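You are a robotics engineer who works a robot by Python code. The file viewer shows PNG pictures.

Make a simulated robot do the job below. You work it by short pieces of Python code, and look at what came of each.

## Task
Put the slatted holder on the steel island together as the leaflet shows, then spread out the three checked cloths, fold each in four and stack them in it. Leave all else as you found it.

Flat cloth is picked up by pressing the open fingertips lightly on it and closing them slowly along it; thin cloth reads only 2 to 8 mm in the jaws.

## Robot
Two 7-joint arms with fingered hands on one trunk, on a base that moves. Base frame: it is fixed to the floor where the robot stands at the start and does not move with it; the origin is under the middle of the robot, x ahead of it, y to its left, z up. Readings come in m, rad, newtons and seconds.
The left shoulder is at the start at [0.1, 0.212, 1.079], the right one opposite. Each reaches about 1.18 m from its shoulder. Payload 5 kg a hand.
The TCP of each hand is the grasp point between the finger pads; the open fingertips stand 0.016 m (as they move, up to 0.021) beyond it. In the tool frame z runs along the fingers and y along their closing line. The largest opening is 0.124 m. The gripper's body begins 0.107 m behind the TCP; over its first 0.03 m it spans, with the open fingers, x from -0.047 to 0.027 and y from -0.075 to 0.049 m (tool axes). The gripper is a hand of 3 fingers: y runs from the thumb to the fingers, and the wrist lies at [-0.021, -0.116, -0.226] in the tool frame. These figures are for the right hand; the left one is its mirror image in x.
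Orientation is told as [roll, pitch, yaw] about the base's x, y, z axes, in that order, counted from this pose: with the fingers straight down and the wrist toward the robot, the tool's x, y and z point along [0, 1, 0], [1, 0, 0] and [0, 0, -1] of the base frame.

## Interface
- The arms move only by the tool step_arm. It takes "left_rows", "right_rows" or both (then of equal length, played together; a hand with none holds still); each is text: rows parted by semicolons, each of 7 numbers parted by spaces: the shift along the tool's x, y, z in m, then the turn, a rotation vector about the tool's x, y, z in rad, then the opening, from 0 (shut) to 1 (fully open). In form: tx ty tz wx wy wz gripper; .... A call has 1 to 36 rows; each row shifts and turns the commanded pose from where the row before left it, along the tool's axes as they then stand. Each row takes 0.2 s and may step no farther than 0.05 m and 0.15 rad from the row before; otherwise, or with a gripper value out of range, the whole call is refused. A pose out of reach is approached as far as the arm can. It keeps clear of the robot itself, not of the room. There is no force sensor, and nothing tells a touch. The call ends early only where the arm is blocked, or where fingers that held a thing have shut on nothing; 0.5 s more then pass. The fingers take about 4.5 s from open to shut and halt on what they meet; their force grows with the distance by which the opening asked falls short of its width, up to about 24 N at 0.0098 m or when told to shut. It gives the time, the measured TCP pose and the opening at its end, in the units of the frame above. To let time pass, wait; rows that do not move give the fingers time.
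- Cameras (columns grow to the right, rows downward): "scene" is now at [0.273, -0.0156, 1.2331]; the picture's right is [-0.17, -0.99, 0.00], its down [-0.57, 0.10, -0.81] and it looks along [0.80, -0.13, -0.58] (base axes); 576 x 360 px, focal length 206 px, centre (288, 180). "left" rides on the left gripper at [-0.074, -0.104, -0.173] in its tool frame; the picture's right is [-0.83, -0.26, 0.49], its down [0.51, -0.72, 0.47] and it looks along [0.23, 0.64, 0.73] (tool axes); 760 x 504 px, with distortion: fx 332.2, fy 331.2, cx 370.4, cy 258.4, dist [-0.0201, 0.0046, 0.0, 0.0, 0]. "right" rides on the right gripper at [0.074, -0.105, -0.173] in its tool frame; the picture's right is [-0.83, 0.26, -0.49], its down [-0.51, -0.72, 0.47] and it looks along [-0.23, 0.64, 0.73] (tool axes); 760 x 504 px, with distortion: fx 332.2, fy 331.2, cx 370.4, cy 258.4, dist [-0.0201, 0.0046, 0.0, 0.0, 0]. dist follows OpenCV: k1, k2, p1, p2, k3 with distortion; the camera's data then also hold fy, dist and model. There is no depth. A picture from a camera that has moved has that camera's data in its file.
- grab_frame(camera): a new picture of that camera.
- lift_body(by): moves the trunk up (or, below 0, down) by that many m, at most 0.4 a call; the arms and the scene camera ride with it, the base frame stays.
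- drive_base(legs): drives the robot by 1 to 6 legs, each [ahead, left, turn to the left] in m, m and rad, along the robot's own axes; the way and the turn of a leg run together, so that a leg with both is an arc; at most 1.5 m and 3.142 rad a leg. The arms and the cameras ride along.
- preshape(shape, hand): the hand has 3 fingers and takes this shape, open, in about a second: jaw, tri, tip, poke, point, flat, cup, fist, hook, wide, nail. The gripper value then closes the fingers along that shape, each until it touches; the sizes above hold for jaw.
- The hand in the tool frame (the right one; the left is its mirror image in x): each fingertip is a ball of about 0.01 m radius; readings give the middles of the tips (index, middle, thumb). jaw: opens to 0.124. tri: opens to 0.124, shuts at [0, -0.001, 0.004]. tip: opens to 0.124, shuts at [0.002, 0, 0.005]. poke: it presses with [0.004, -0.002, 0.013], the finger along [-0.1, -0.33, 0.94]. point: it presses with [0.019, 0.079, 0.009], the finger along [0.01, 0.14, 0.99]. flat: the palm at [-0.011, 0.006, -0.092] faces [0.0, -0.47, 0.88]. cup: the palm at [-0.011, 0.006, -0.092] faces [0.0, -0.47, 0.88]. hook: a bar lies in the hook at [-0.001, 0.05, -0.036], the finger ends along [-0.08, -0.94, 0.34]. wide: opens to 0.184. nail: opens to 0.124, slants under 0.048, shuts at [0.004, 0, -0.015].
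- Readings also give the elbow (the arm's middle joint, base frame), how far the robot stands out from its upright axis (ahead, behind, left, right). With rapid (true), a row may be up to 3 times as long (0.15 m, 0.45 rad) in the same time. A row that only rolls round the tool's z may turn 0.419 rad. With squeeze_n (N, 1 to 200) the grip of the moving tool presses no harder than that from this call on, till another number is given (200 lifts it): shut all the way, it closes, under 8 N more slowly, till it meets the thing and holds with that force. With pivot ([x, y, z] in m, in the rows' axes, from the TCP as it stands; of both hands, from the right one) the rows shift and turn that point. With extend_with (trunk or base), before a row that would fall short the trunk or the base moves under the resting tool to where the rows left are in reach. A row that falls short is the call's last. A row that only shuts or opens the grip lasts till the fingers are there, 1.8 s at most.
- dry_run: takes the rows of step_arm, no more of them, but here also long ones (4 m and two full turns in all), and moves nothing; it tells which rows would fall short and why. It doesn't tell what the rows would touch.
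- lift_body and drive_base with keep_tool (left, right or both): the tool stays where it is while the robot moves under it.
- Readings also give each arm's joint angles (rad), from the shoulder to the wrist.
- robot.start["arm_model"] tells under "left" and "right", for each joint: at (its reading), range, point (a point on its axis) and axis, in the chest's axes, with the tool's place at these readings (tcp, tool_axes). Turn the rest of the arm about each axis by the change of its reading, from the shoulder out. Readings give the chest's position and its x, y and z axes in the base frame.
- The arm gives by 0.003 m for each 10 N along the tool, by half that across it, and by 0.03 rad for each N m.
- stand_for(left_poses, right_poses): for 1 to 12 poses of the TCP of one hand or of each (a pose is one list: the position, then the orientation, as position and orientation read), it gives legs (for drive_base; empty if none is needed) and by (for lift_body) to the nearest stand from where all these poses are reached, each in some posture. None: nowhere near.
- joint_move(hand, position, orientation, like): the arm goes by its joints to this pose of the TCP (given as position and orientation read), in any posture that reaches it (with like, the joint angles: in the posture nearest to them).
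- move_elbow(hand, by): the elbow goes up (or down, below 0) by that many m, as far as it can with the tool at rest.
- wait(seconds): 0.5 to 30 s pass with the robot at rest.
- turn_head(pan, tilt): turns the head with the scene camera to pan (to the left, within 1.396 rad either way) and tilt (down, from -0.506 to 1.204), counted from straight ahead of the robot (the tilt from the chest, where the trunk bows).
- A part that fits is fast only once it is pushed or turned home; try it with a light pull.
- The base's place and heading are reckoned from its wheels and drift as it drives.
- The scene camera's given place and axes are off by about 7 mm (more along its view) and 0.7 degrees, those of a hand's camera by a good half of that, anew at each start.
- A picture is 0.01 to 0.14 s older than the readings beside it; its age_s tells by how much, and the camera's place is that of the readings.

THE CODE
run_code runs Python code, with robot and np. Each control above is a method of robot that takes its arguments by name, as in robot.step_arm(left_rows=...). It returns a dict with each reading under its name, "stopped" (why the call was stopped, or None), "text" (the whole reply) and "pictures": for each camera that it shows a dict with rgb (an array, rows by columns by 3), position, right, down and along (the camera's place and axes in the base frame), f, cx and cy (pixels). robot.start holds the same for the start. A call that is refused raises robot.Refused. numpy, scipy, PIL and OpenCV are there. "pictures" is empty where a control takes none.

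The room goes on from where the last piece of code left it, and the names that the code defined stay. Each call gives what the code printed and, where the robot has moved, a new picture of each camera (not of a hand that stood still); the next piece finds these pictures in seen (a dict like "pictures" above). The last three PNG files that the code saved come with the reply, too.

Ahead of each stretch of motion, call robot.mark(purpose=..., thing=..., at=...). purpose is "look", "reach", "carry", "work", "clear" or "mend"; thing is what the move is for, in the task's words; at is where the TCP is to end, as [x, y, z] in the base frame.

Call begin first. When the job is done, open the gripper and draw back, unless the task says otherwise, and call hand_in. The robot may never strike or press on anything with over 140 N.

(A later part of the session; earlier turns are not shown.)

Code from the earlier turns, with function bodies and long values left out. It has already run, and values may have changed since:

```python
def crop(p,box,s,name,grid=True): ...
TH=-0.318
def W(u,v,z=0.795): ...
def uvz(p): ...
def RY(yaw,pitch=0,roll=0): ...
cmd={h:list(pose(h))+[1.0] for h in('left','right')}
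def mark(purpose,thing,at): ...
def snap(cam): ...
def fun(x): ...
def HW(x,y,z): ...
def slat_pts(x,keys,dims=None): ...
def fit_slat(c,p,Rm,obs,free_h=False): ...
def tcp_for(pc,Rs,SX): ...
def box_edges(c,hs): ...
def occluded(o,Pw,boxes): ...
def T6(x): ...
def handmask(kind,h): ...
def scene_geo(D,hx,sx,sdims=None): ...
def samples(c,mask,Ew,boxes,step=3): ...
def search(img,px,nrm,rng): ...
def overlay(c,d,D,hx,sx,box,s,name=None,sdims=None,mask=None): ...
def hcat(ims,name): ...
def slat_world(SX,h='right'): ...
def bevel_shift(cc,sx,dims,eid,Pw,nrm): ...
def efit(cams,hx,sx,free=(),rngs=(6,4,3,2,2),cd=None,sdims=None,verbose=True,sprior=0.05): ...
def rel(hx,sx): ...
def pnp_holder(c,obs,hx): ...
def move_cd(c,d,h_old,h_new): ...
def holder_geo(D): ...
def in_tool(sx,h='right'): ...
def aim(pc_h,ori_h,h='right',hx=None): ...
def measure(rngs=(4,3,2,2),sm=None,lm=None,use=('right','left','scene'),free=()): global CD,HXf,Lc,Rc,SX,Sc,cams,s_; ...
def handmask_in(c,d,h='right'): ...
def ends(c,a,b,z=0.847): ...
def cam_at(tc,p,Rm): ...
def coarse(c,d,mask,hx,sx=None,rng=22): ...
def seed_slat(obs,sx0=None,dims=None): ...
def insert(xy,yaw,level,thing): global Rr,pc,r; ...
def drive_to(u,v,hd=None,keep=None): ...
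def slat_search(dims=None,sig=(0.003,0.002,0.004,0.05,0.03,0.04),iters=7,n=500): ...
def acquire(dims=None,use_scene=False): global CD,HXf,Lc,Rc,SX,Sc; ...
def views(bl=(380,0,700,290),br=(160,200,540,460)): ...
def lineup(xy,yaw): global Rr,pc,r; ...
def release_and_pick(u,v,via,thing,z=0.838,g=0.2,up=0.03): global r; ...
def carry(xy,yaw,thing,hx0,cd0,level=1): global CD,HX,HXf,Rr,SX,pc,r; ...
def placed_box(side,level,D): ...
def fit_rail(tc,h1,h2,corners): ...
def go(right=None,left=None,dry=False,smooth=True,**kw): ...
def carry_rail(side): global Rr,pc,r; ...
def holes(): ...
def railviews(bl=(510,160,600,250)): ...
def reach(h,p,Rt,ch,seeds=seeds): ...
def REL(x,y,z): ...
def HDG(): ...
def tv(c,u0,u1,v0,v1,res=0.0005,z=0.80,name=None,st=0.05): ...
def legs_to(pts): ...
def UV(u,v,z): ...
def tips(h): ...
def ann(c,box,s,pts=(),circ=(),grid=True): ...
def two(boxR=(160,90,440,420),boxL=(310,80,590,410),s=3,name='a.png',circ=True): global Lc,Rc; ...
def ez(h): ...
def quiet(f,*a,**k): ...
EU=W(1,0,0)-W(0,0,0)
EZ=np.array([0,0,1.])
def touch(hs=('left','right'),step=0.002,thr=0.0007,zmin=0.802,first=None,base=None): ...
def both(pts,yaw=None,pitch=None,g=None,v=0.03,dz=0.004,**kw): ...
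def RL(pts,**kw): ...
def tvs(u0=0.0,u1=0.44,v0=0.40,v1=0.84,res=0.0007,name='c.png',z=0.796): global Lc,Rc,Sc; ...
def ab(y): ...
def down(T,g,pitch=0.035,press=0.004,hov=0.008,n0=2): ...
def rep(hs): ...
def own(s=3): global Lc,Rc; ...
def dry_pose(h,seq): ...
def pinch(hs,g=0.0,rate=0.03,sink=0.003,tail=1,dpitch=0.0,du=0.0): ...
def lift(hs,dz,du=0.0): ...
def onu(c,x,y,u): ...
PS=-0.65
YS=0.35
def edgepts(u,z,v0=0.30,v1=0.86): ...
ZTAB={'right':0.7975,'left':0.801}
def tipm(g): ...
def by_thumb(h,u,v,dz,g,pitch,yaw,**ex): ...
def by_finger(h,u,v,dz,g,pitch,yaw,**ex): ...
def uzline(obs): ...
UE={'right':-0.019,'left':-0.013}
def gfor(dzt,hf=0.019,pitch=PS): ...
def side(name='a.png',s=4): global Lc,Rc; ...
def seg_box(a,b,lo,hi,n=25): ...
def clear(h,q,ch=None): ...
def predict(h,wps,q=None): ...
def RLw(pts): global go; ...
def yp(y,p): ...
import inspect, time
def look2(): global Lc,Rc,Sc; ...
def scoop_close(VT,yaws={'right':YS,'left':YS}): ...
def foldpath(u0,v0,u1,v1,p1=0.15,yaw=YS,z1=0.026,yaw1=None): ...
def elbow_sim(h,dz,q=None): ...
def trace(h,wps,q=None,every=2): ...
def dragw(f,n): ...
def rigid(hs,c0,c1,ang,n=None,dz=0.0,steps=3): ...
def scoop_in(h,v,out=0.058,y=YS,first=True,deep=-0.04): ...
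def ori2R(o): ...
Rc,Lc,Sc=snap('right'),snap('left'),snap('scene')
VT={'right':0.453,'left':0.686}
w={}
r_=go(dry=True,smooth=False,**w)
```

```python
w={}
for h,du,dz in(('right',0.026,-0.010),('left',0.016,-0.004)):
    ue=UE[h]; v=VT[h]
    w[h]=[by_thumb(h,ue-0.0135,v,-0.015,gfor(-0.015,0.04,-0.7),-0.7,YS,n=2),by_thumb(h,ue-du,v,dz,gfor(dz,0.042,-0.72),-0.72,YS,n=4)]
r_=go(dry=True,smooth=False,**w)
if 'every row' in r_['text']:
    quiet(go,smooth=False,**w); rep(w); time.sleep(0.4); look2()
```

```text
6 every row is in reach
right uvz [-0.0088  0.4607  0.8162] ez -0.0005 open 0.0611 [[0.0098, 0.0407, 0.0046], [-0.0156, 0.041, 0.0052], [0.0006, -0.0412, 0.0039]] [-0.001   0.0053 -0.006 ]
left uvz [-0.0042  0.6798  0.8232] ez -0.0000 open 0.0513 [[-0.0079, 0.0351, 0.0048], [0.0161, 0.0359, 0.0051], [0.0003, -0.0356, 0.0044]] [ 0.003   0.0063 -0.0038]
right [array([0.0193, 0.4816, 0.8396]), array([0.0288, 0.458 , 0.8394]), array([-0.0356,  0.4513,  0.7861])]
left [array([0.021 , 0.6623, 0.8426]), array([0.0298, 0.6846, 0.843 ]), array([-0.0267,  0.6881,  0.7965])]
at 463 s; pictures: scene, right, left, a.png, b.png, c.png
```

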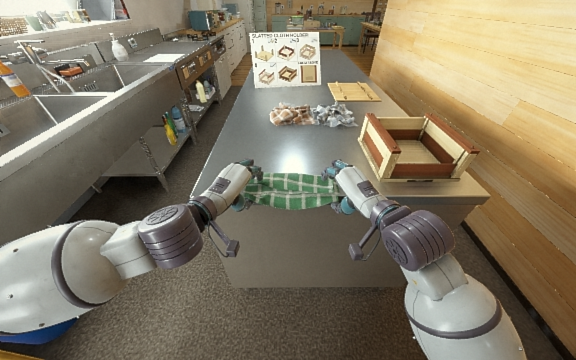

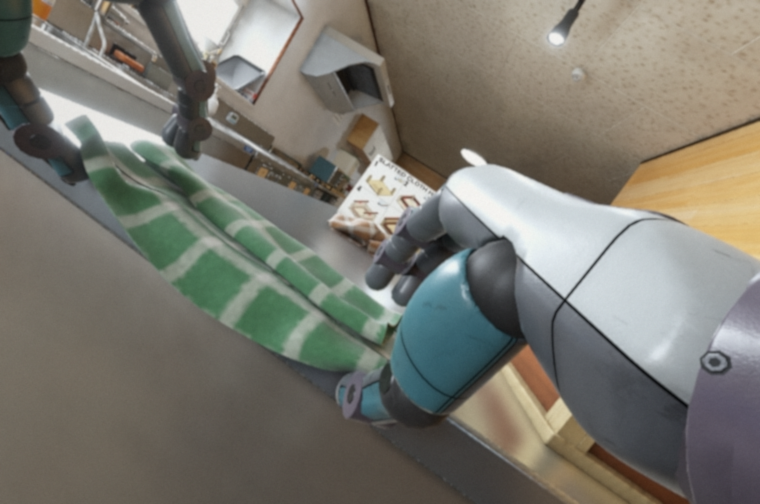

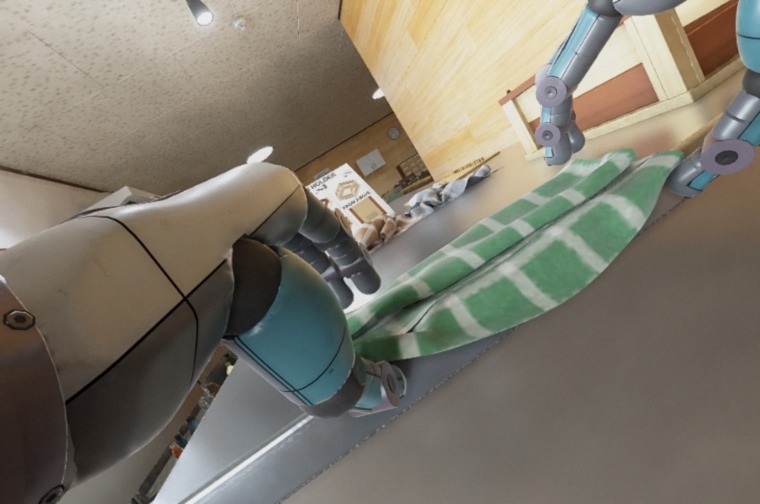

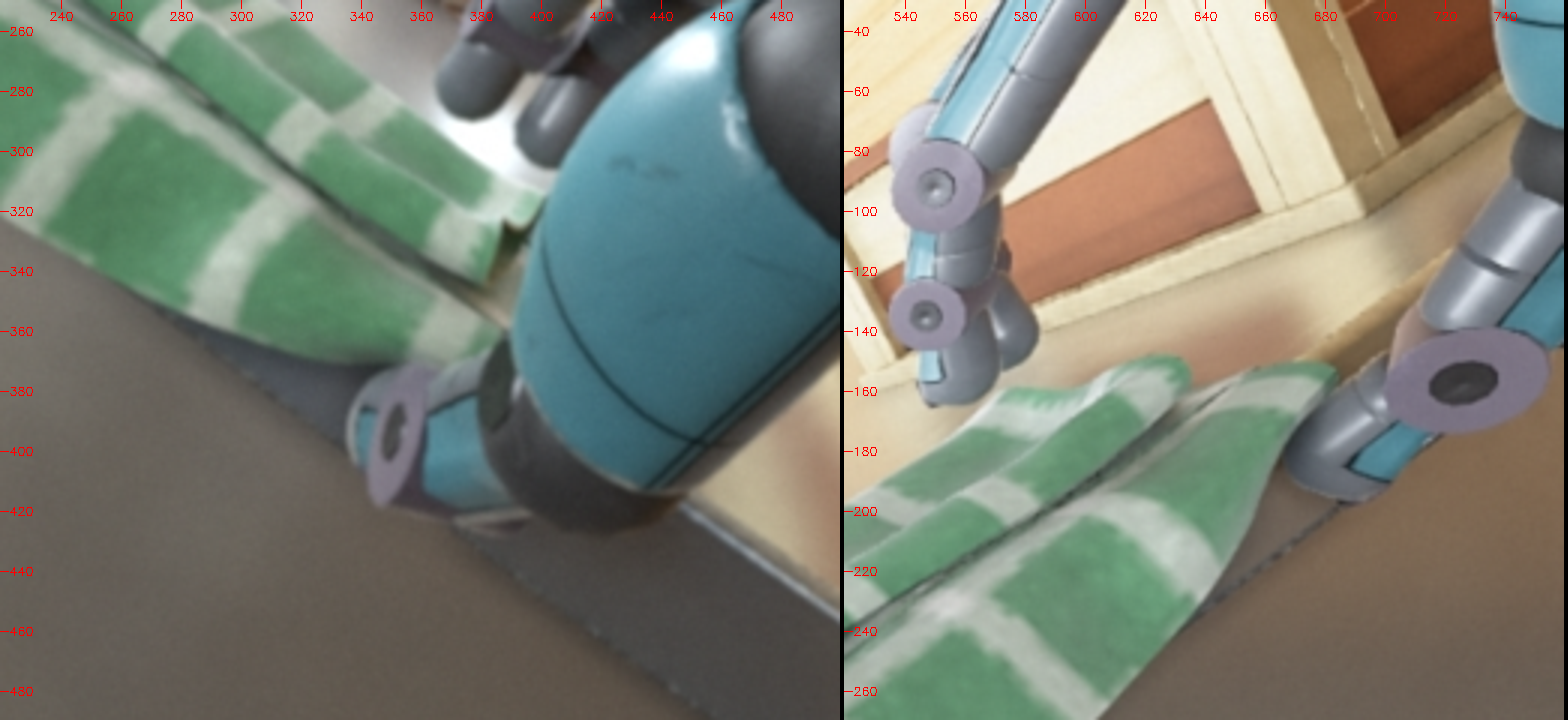

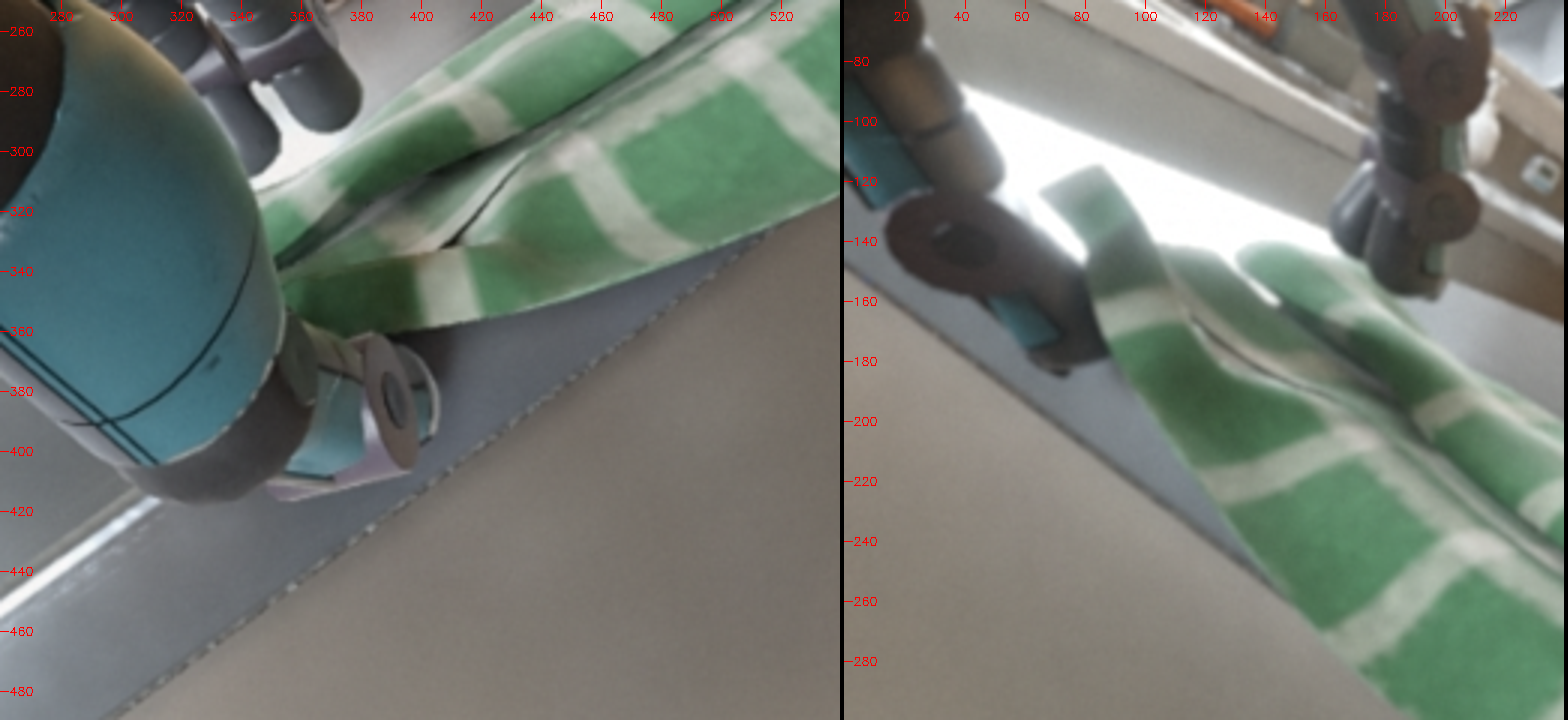

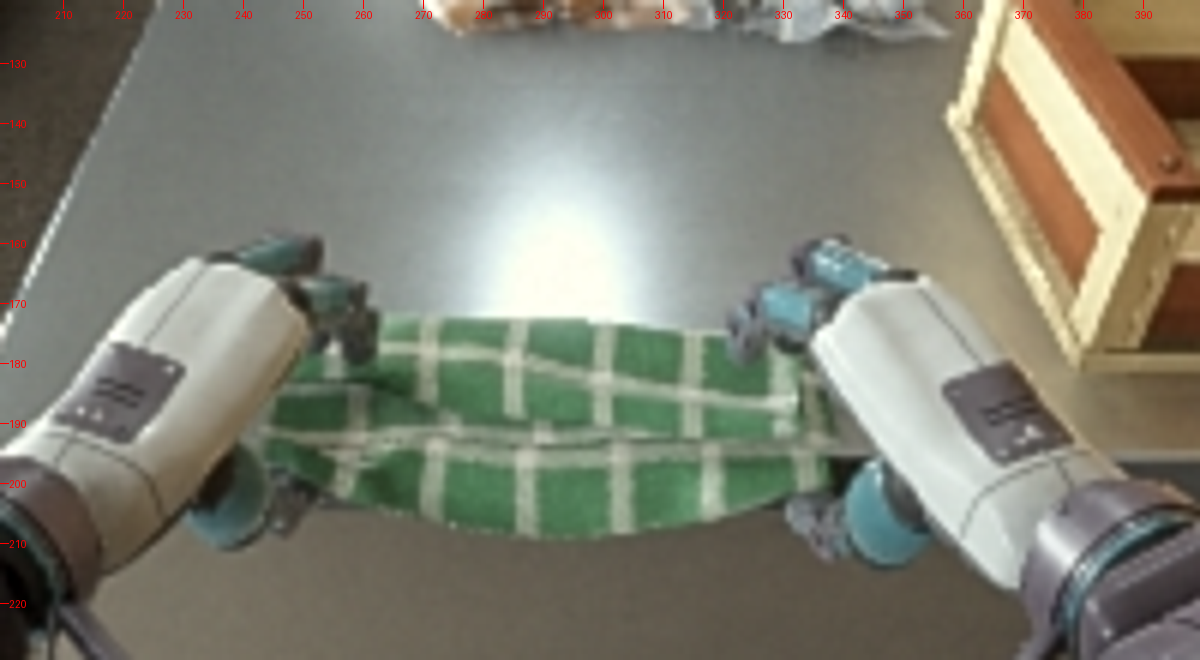

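```python
w={}
for h,du in(('right',0.021),('left',0.023)):
    ue=UE[h]; v=VT[h]
    w[h]=[by_thumb(h,ue-du,v,-0.003,0.33,-0.72,YS,n=4),by_thumb(h,ue-du,v,0.0,0.11,-0.62,YS,n=6),dict(n=1)]
quiet(go,smooth=False,**w); rep(w); time.sleep(0.3); look2()
```

```text
right uvz [-0.0191  0.4549  0.8107] ez 0.0007 open 0.0149 [[0.0094, 0.011, 0.003], [-0.0144, 0.0125, 0.0029], [0.0013, -0.0105, 0.0016]] [-0.001  -0.0003 -0.0065]
left uvz [-0.0248  0.6842  0.8129] ez -0.0006 open 0.0155 [[-0.0083, 0.0106, 0.0031], [0.0159, 0.0146, 0.003], [-0.0008, -0.0075, 0.0]] [ 0.002   0.0087 -0.0024]
right [array([-0.0124,  0.4675,  0.8146]), array([-0.003 ,  0.4456,  0.8157]), array([-0.0267,  0.4535,  0.8033])]
left [array([-0.0177,  0.6728,  0.8165]), array([-0.0066,  0.6945,  0.819 ]), array([-0.0308,  0.6855,  0.8085])]
at 467 s; pictures: scene, right, left, a.png, b.png, c.png
```

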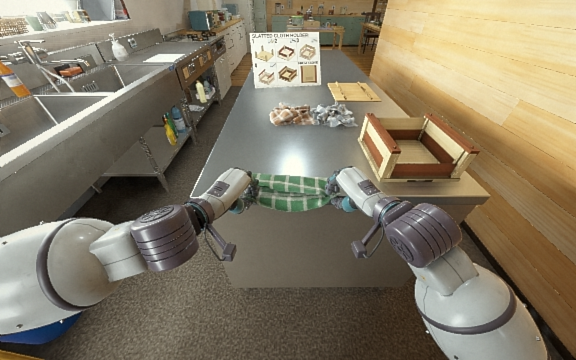

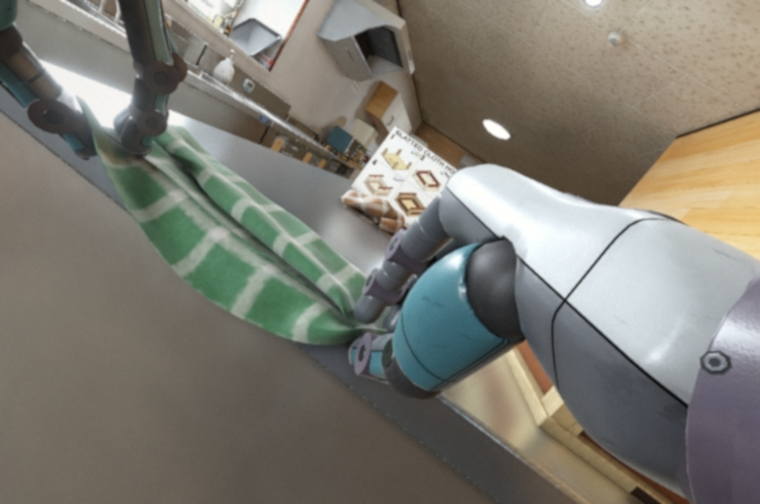

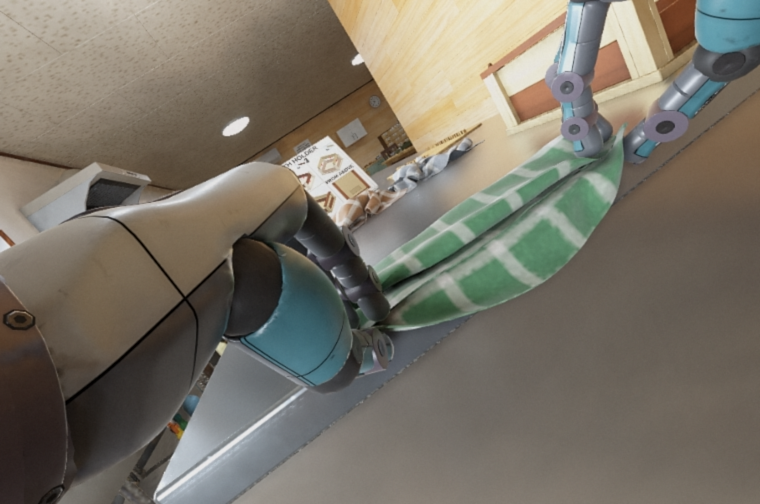

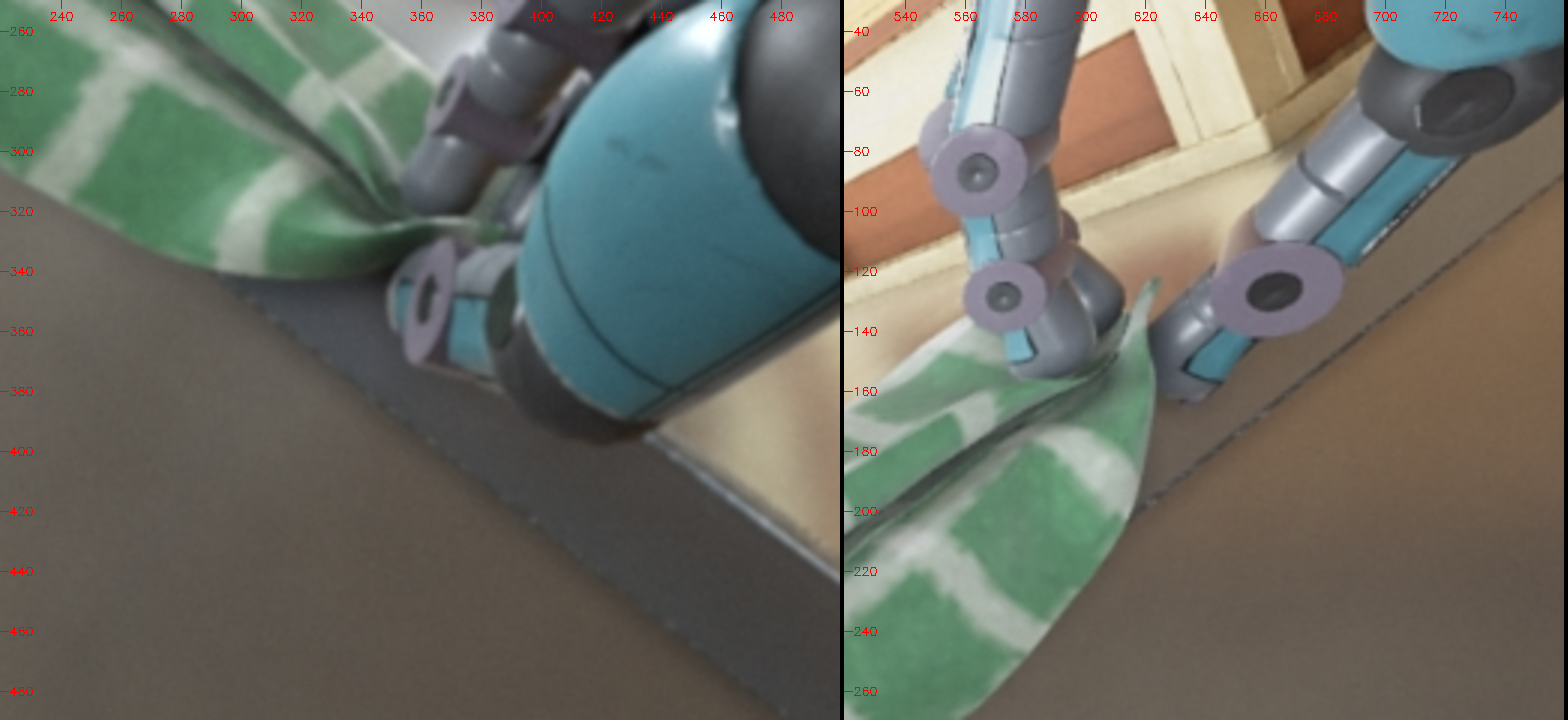

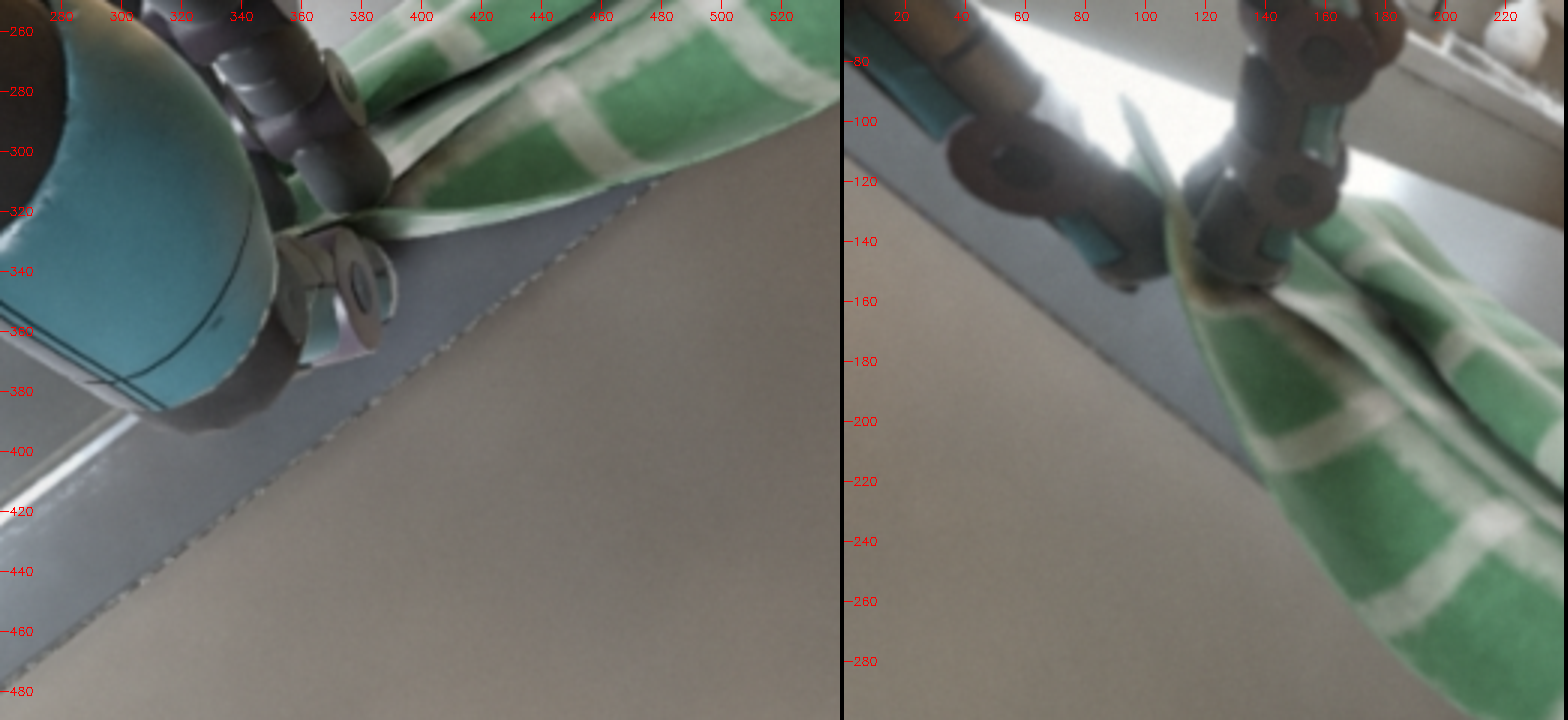

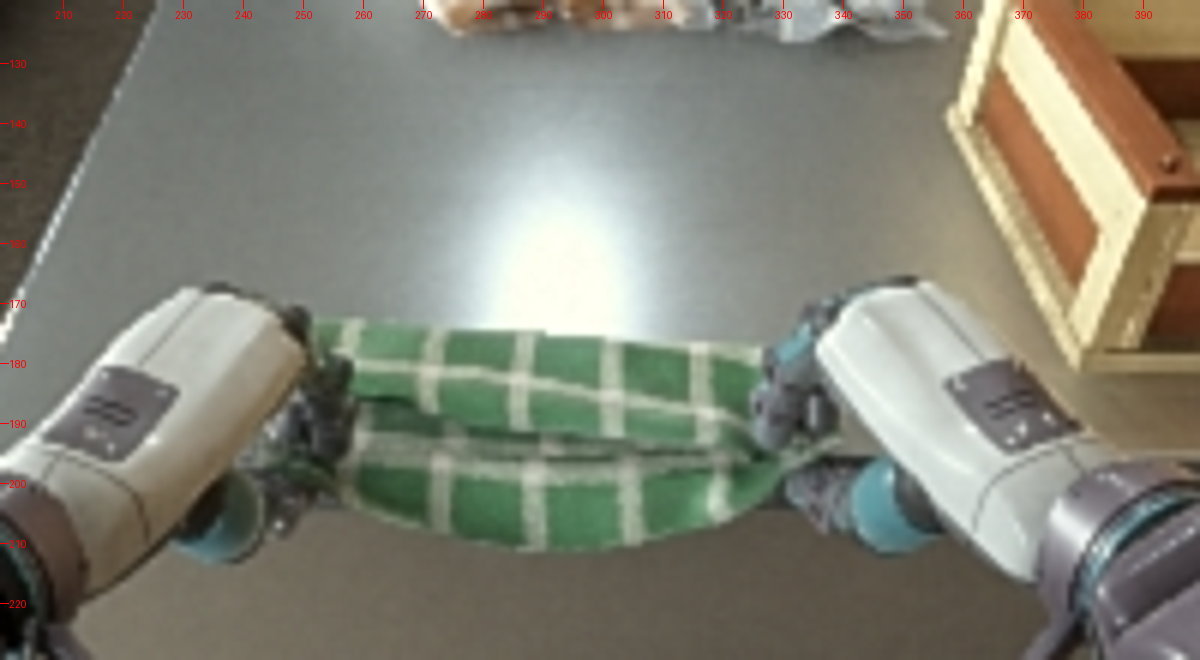

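```python
w={}
for h in VT:
    Rm=cmd[h][1]
    w[h]=[dict(p=cmd[h][0]+0.003*Rm[:,1]+0.002*EZ,g=0.0,n=1),dict(n=4)]
try: quiet(go,smooth=False,**w)
except RuntimeError as e: print(e)
rep(w)
w={h:[dict(p=cmd[h][0]+0.015*EZ+0.004*EU,n=3),dict(p=W(0.01,uvz(cmd[h][0])[1]+(-0.003 if h=='right' else 0.003),ZTAB[h]+0.085),R=RY(TH+(0.25 if h=='right' else -0.25),-0.45),n=5)] for h in VT}
mark('mend','green checked cloth',w['right'][-1]['p'])
try: quiet(go,**w)
except RuntimeError as e: print(e)
rep(w); look2()
```

```text
right uvz [-0.0164  0.4563  0.8148] ez 0.0011 open 0.0035 [[0.0068, 0.01, 0.0052], [-0.0162, 0.008, 0.0036], [-0.0004, -0.011, 0.0019]] [-0.001  -0.0003 -0.0065]
left uvz [-0.0219  0.6833  0.8162] ez -0.0010 open 0.0054 [[-0.0088, 0.01, 0.0036], [0.015, 0.0087, 0.0019], [-0.0005, -0.0066, 0.0004]] [ 0.002   0.0087 -0.0024]
right uvz [0.01   0.4525 0.8815] ez -0.0010 open 0.0 [[0.0092, 0.0077, 0.0066], [-0.0162, 0.0047, 0.0042], [0.0012, -0.0116, 0.0038]] [ 0.002  -0.0018 -0.0045]
left uvz [0.0108 0.6864 0.8851] ez -0.0009 open 0.0047 [[-0.0088, 0.01, 0.0036], [0.0156, 0.0084, 0.002], [-0.0005, -0.0066, 0.0004]] [ 0.003   0.0076 -0.0054]
right [array([0.0172, 0.4639, 0.8789]), array([0.0199, 0.4383, 0.8798]), array([0.0012, 0.4514, 0.873 ])]
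left [array([0.019 , 0.6753, 0.8861]), array([0.0228, 0.6995, 0.887 ]), array([0.0051, 0.6873, 0.8819])]
at 471 s; pictures: scene, right, left, a.png, b.png, c.png
```

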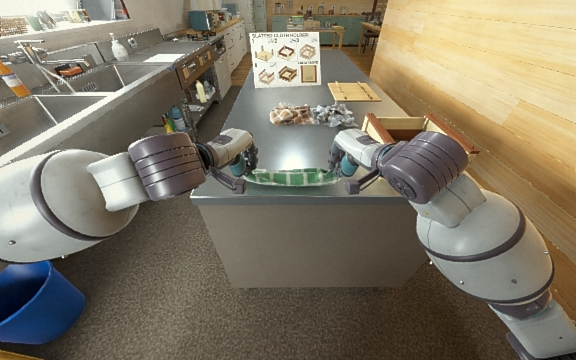

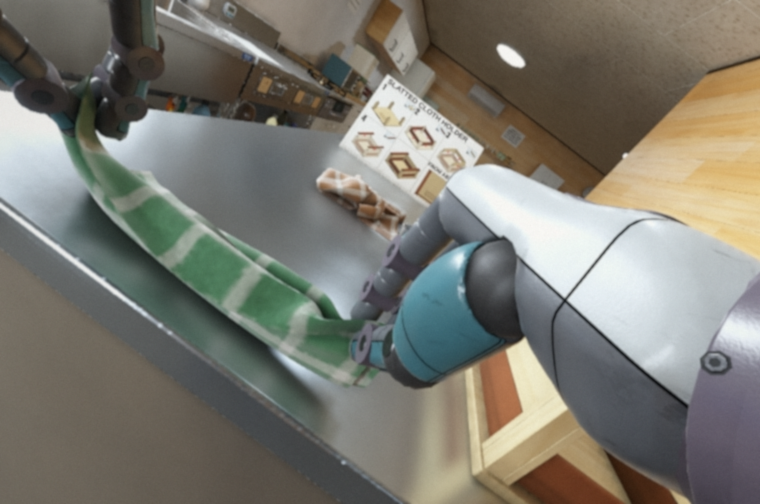

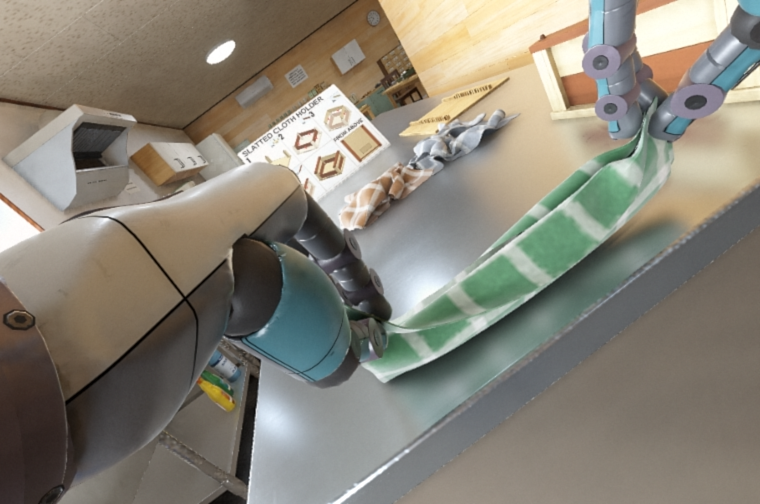

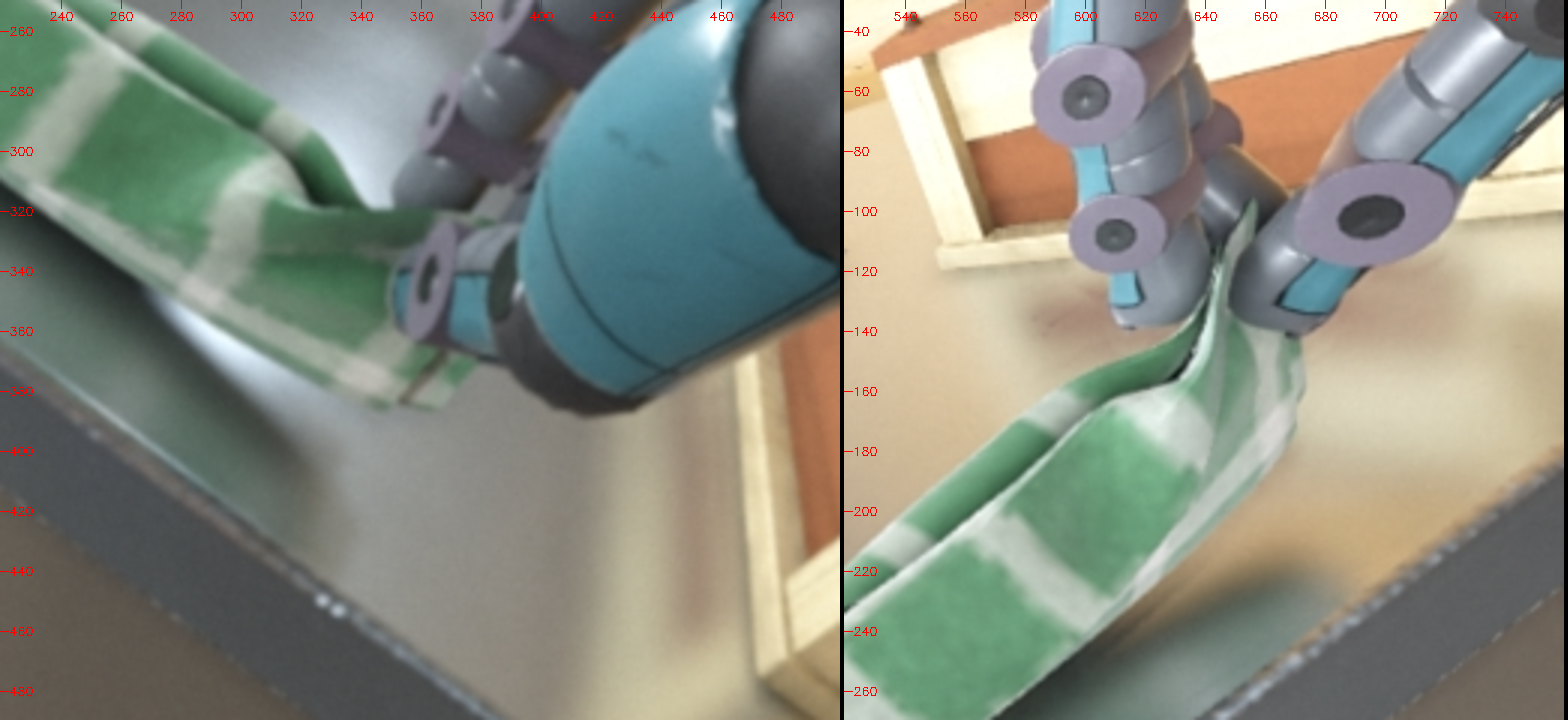

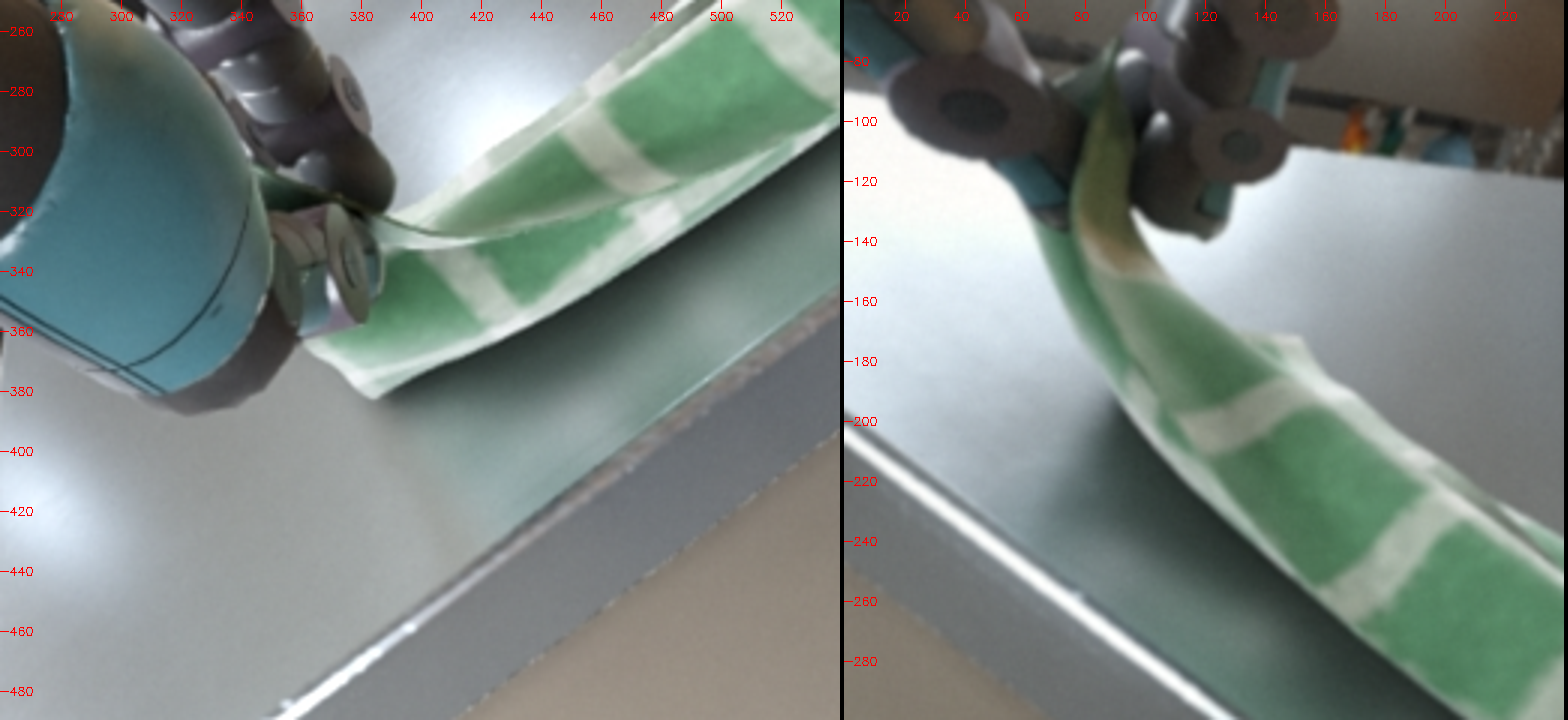

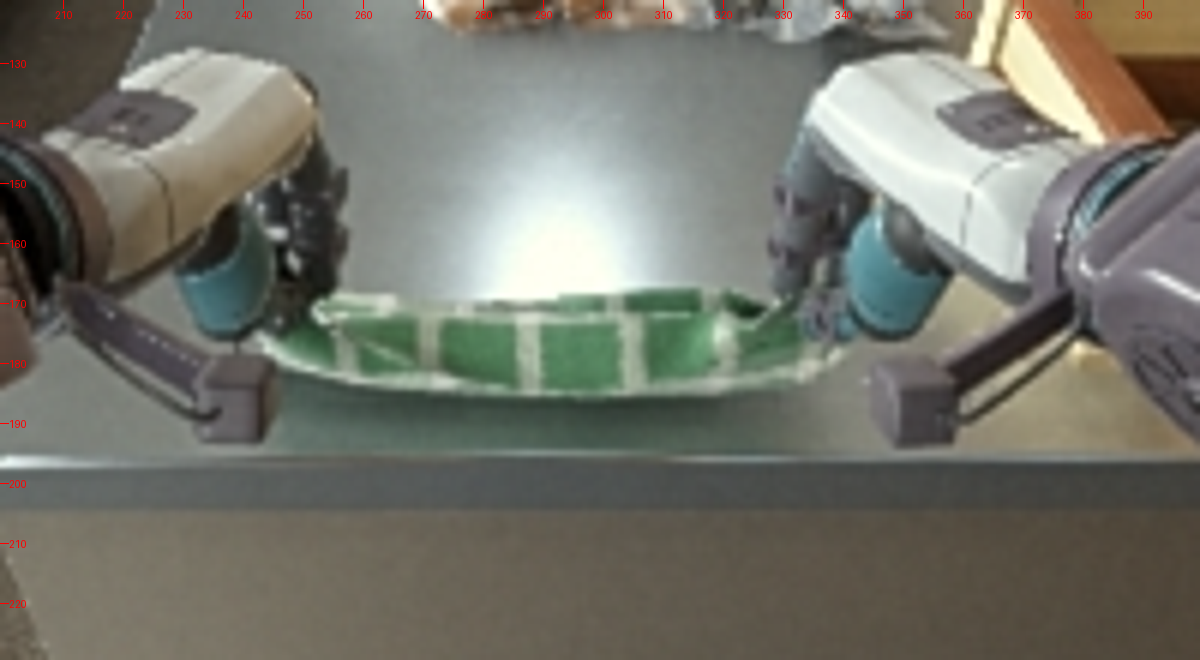

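```python
w={h:[dict(p=W(0.08,v,ZTAB[h]+0.2),R=RY(TH+s*0.22,-0.25),n=7)] for h,v,s in(('right',0.451,1),('left',0.688,-1))}
try: quiet(go,**w)
except RuntimeError as e: print(e)
rep(w); Rc,Lc,Sc=snap('right'),snap('left'),snap('scene'); crop(Sc,(200,90,400,210),6,'c.png')
hcat([ann(Rc,(0,30,260,290),3),ann(Lc,(490,10,750,270),3)],'a.png')
```

```text
right uvz [0.0799 0.4498 0.9966] ez -0.0009 open 0.0 [[0.0082, 0.0091, 0.0067], [-0.0163, 0.0021, 0.0022], [0.0017, -0.0112, 0.0039]] [-0.001   0.0037 -0.0068]
left uvz [0.0806 0.6904 0.9998] ez -0.0012 open 0.0048 [[-0.0088, 0.01, 0.0036], [0.0156, 0.0084, 0.002], [-0.0005, -0.0066, 0.0004]] [ 0.001   0.0025 -0.0019]
at 474 s; pictures: scene, right, left, c.png, a.png
```

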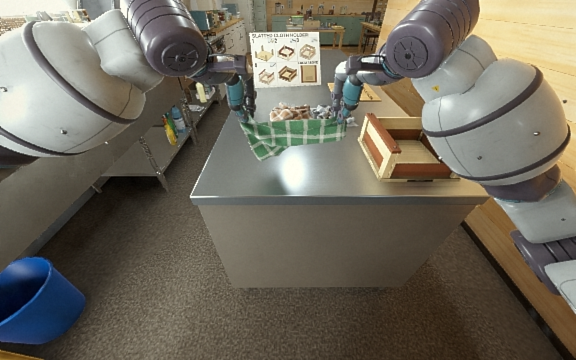

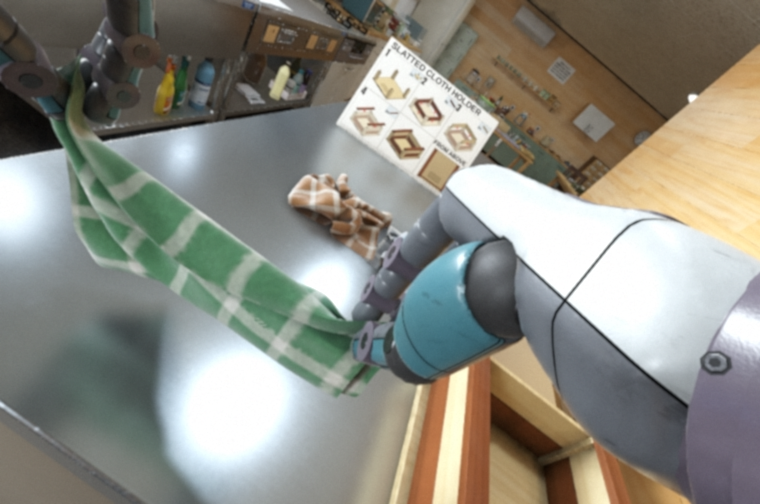

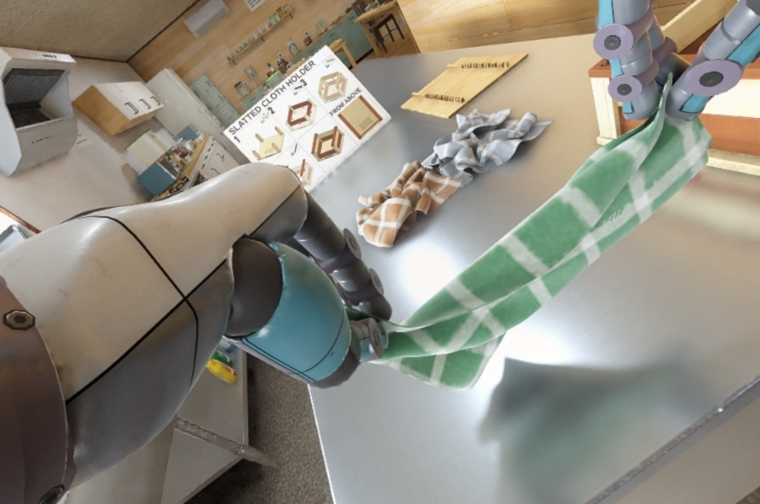

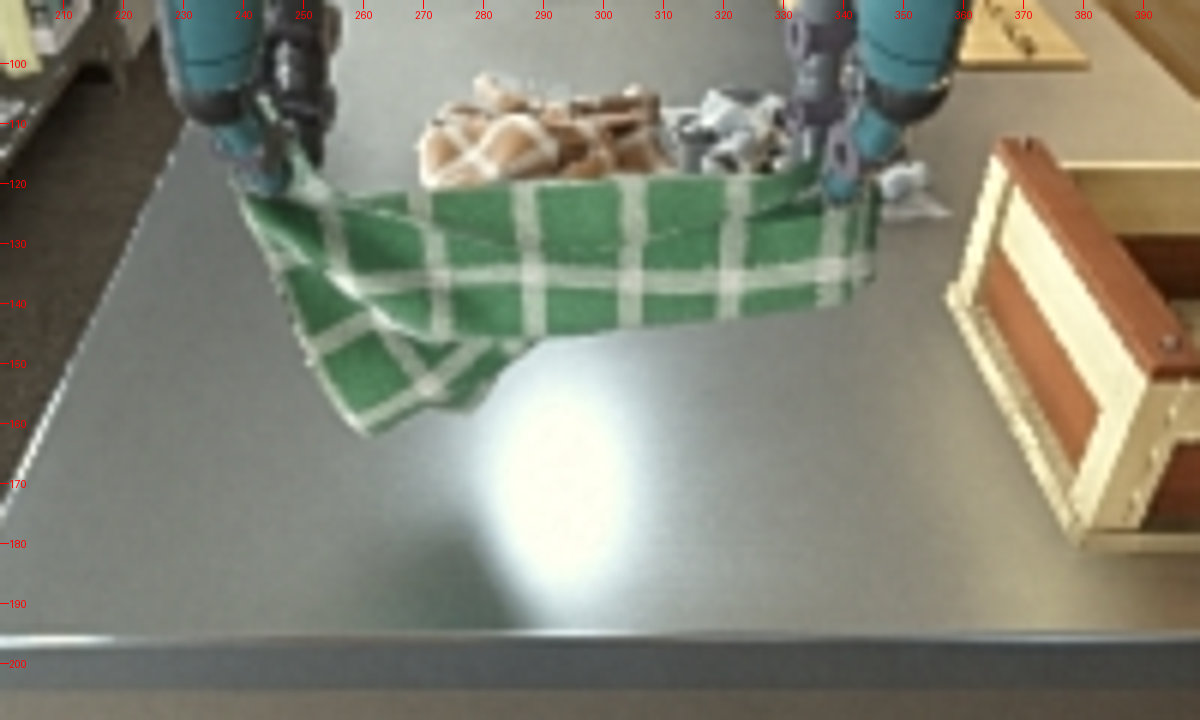

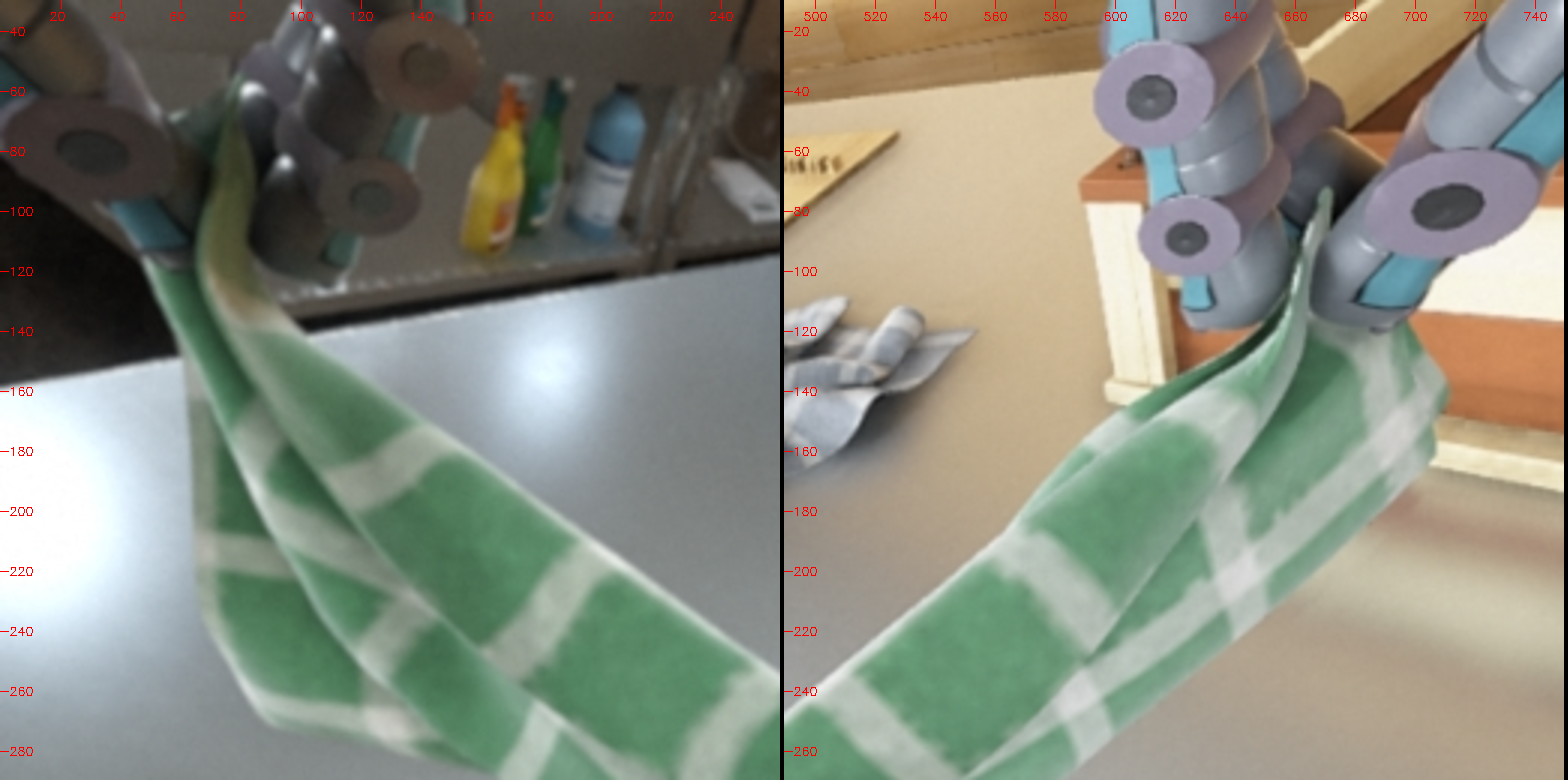

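```python
w={}
for h,v,s in(('right',0.451,1),('left',0.688,-1)):
    z=ZTAB[h]; ue=UE[h]
    w[h]=[dict(p=W(0.125,v,z+0.16),n=3),dict(p=W(0.075,v,z+0.085),R=RY(TH+s*0.28,-0.35),n=4),dict(p=W(0.025,v,z+0.04),R=RY(TH+s*0.33,-0.5),n=3),dict(p=W(ue-0.010,v,z+0.017),R=RY(TH+s*0.35,-0.6),n=4)]
    predict(h,w[h])
r_=go(dry=True,**w)
if 'every row' in r_['text']:
    mark('mend','green checked cloth',w['right'][-1]['p'])
    try: quiet(go,**w)
    except RuntimeError as e: print(e)
    rep(w); look2()
```

```text
right pred clear holder/table [0.124 0.141] end elbow [-0.4888  0.0961  0.6941] q [ 0.8217  0.618  -0.3205  2.4068 -2.8423  1.0628 -2.6919] e 0.0002
left pred clear holder/table [0.423 0.146] end elbow [-0.4002  1.1897  0.9012] q [ 1.4004  1.0619 -1.0697  2.4197  0.071  -0.9803  1.1861] e 0.0001
14 every row is in reach
right uvz [-0.0204  0.4483  0.8152] ez 0.0007 open 0.0 [[0.0101, 0.0094, 0.0053], [-0.0164, 0.001, 0.0045], [-0.0001, -0.0085, 0.0041]] [-0.002   0.0017 -0.0082]
left uvz [-0.0228  0.6907  0.817 ] ez -0.0010 open 0.0048 [[-0.0088, 0.01, 0.0036], [0.0156, 0.0084, 0.002], [-0.0005, -0.0066, 0.0004]] [ 0.001   0.0096 -0.0008]
right [array([-0.0139,  0.4615,  0.8161]), array([-0.0115,  0.4341,  0.8121]), array([-0.0247,  0.4465,  0.807 ])]
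left [array([-0.0161,  0.6789,  0.8196]), array([-0.01  ,  0.7026,  0.8202]), array([-0.0279,  0.692 ,  0.8129])]
at 478 s; pictures: scene, right, left, a.png, b.png, c.png
```

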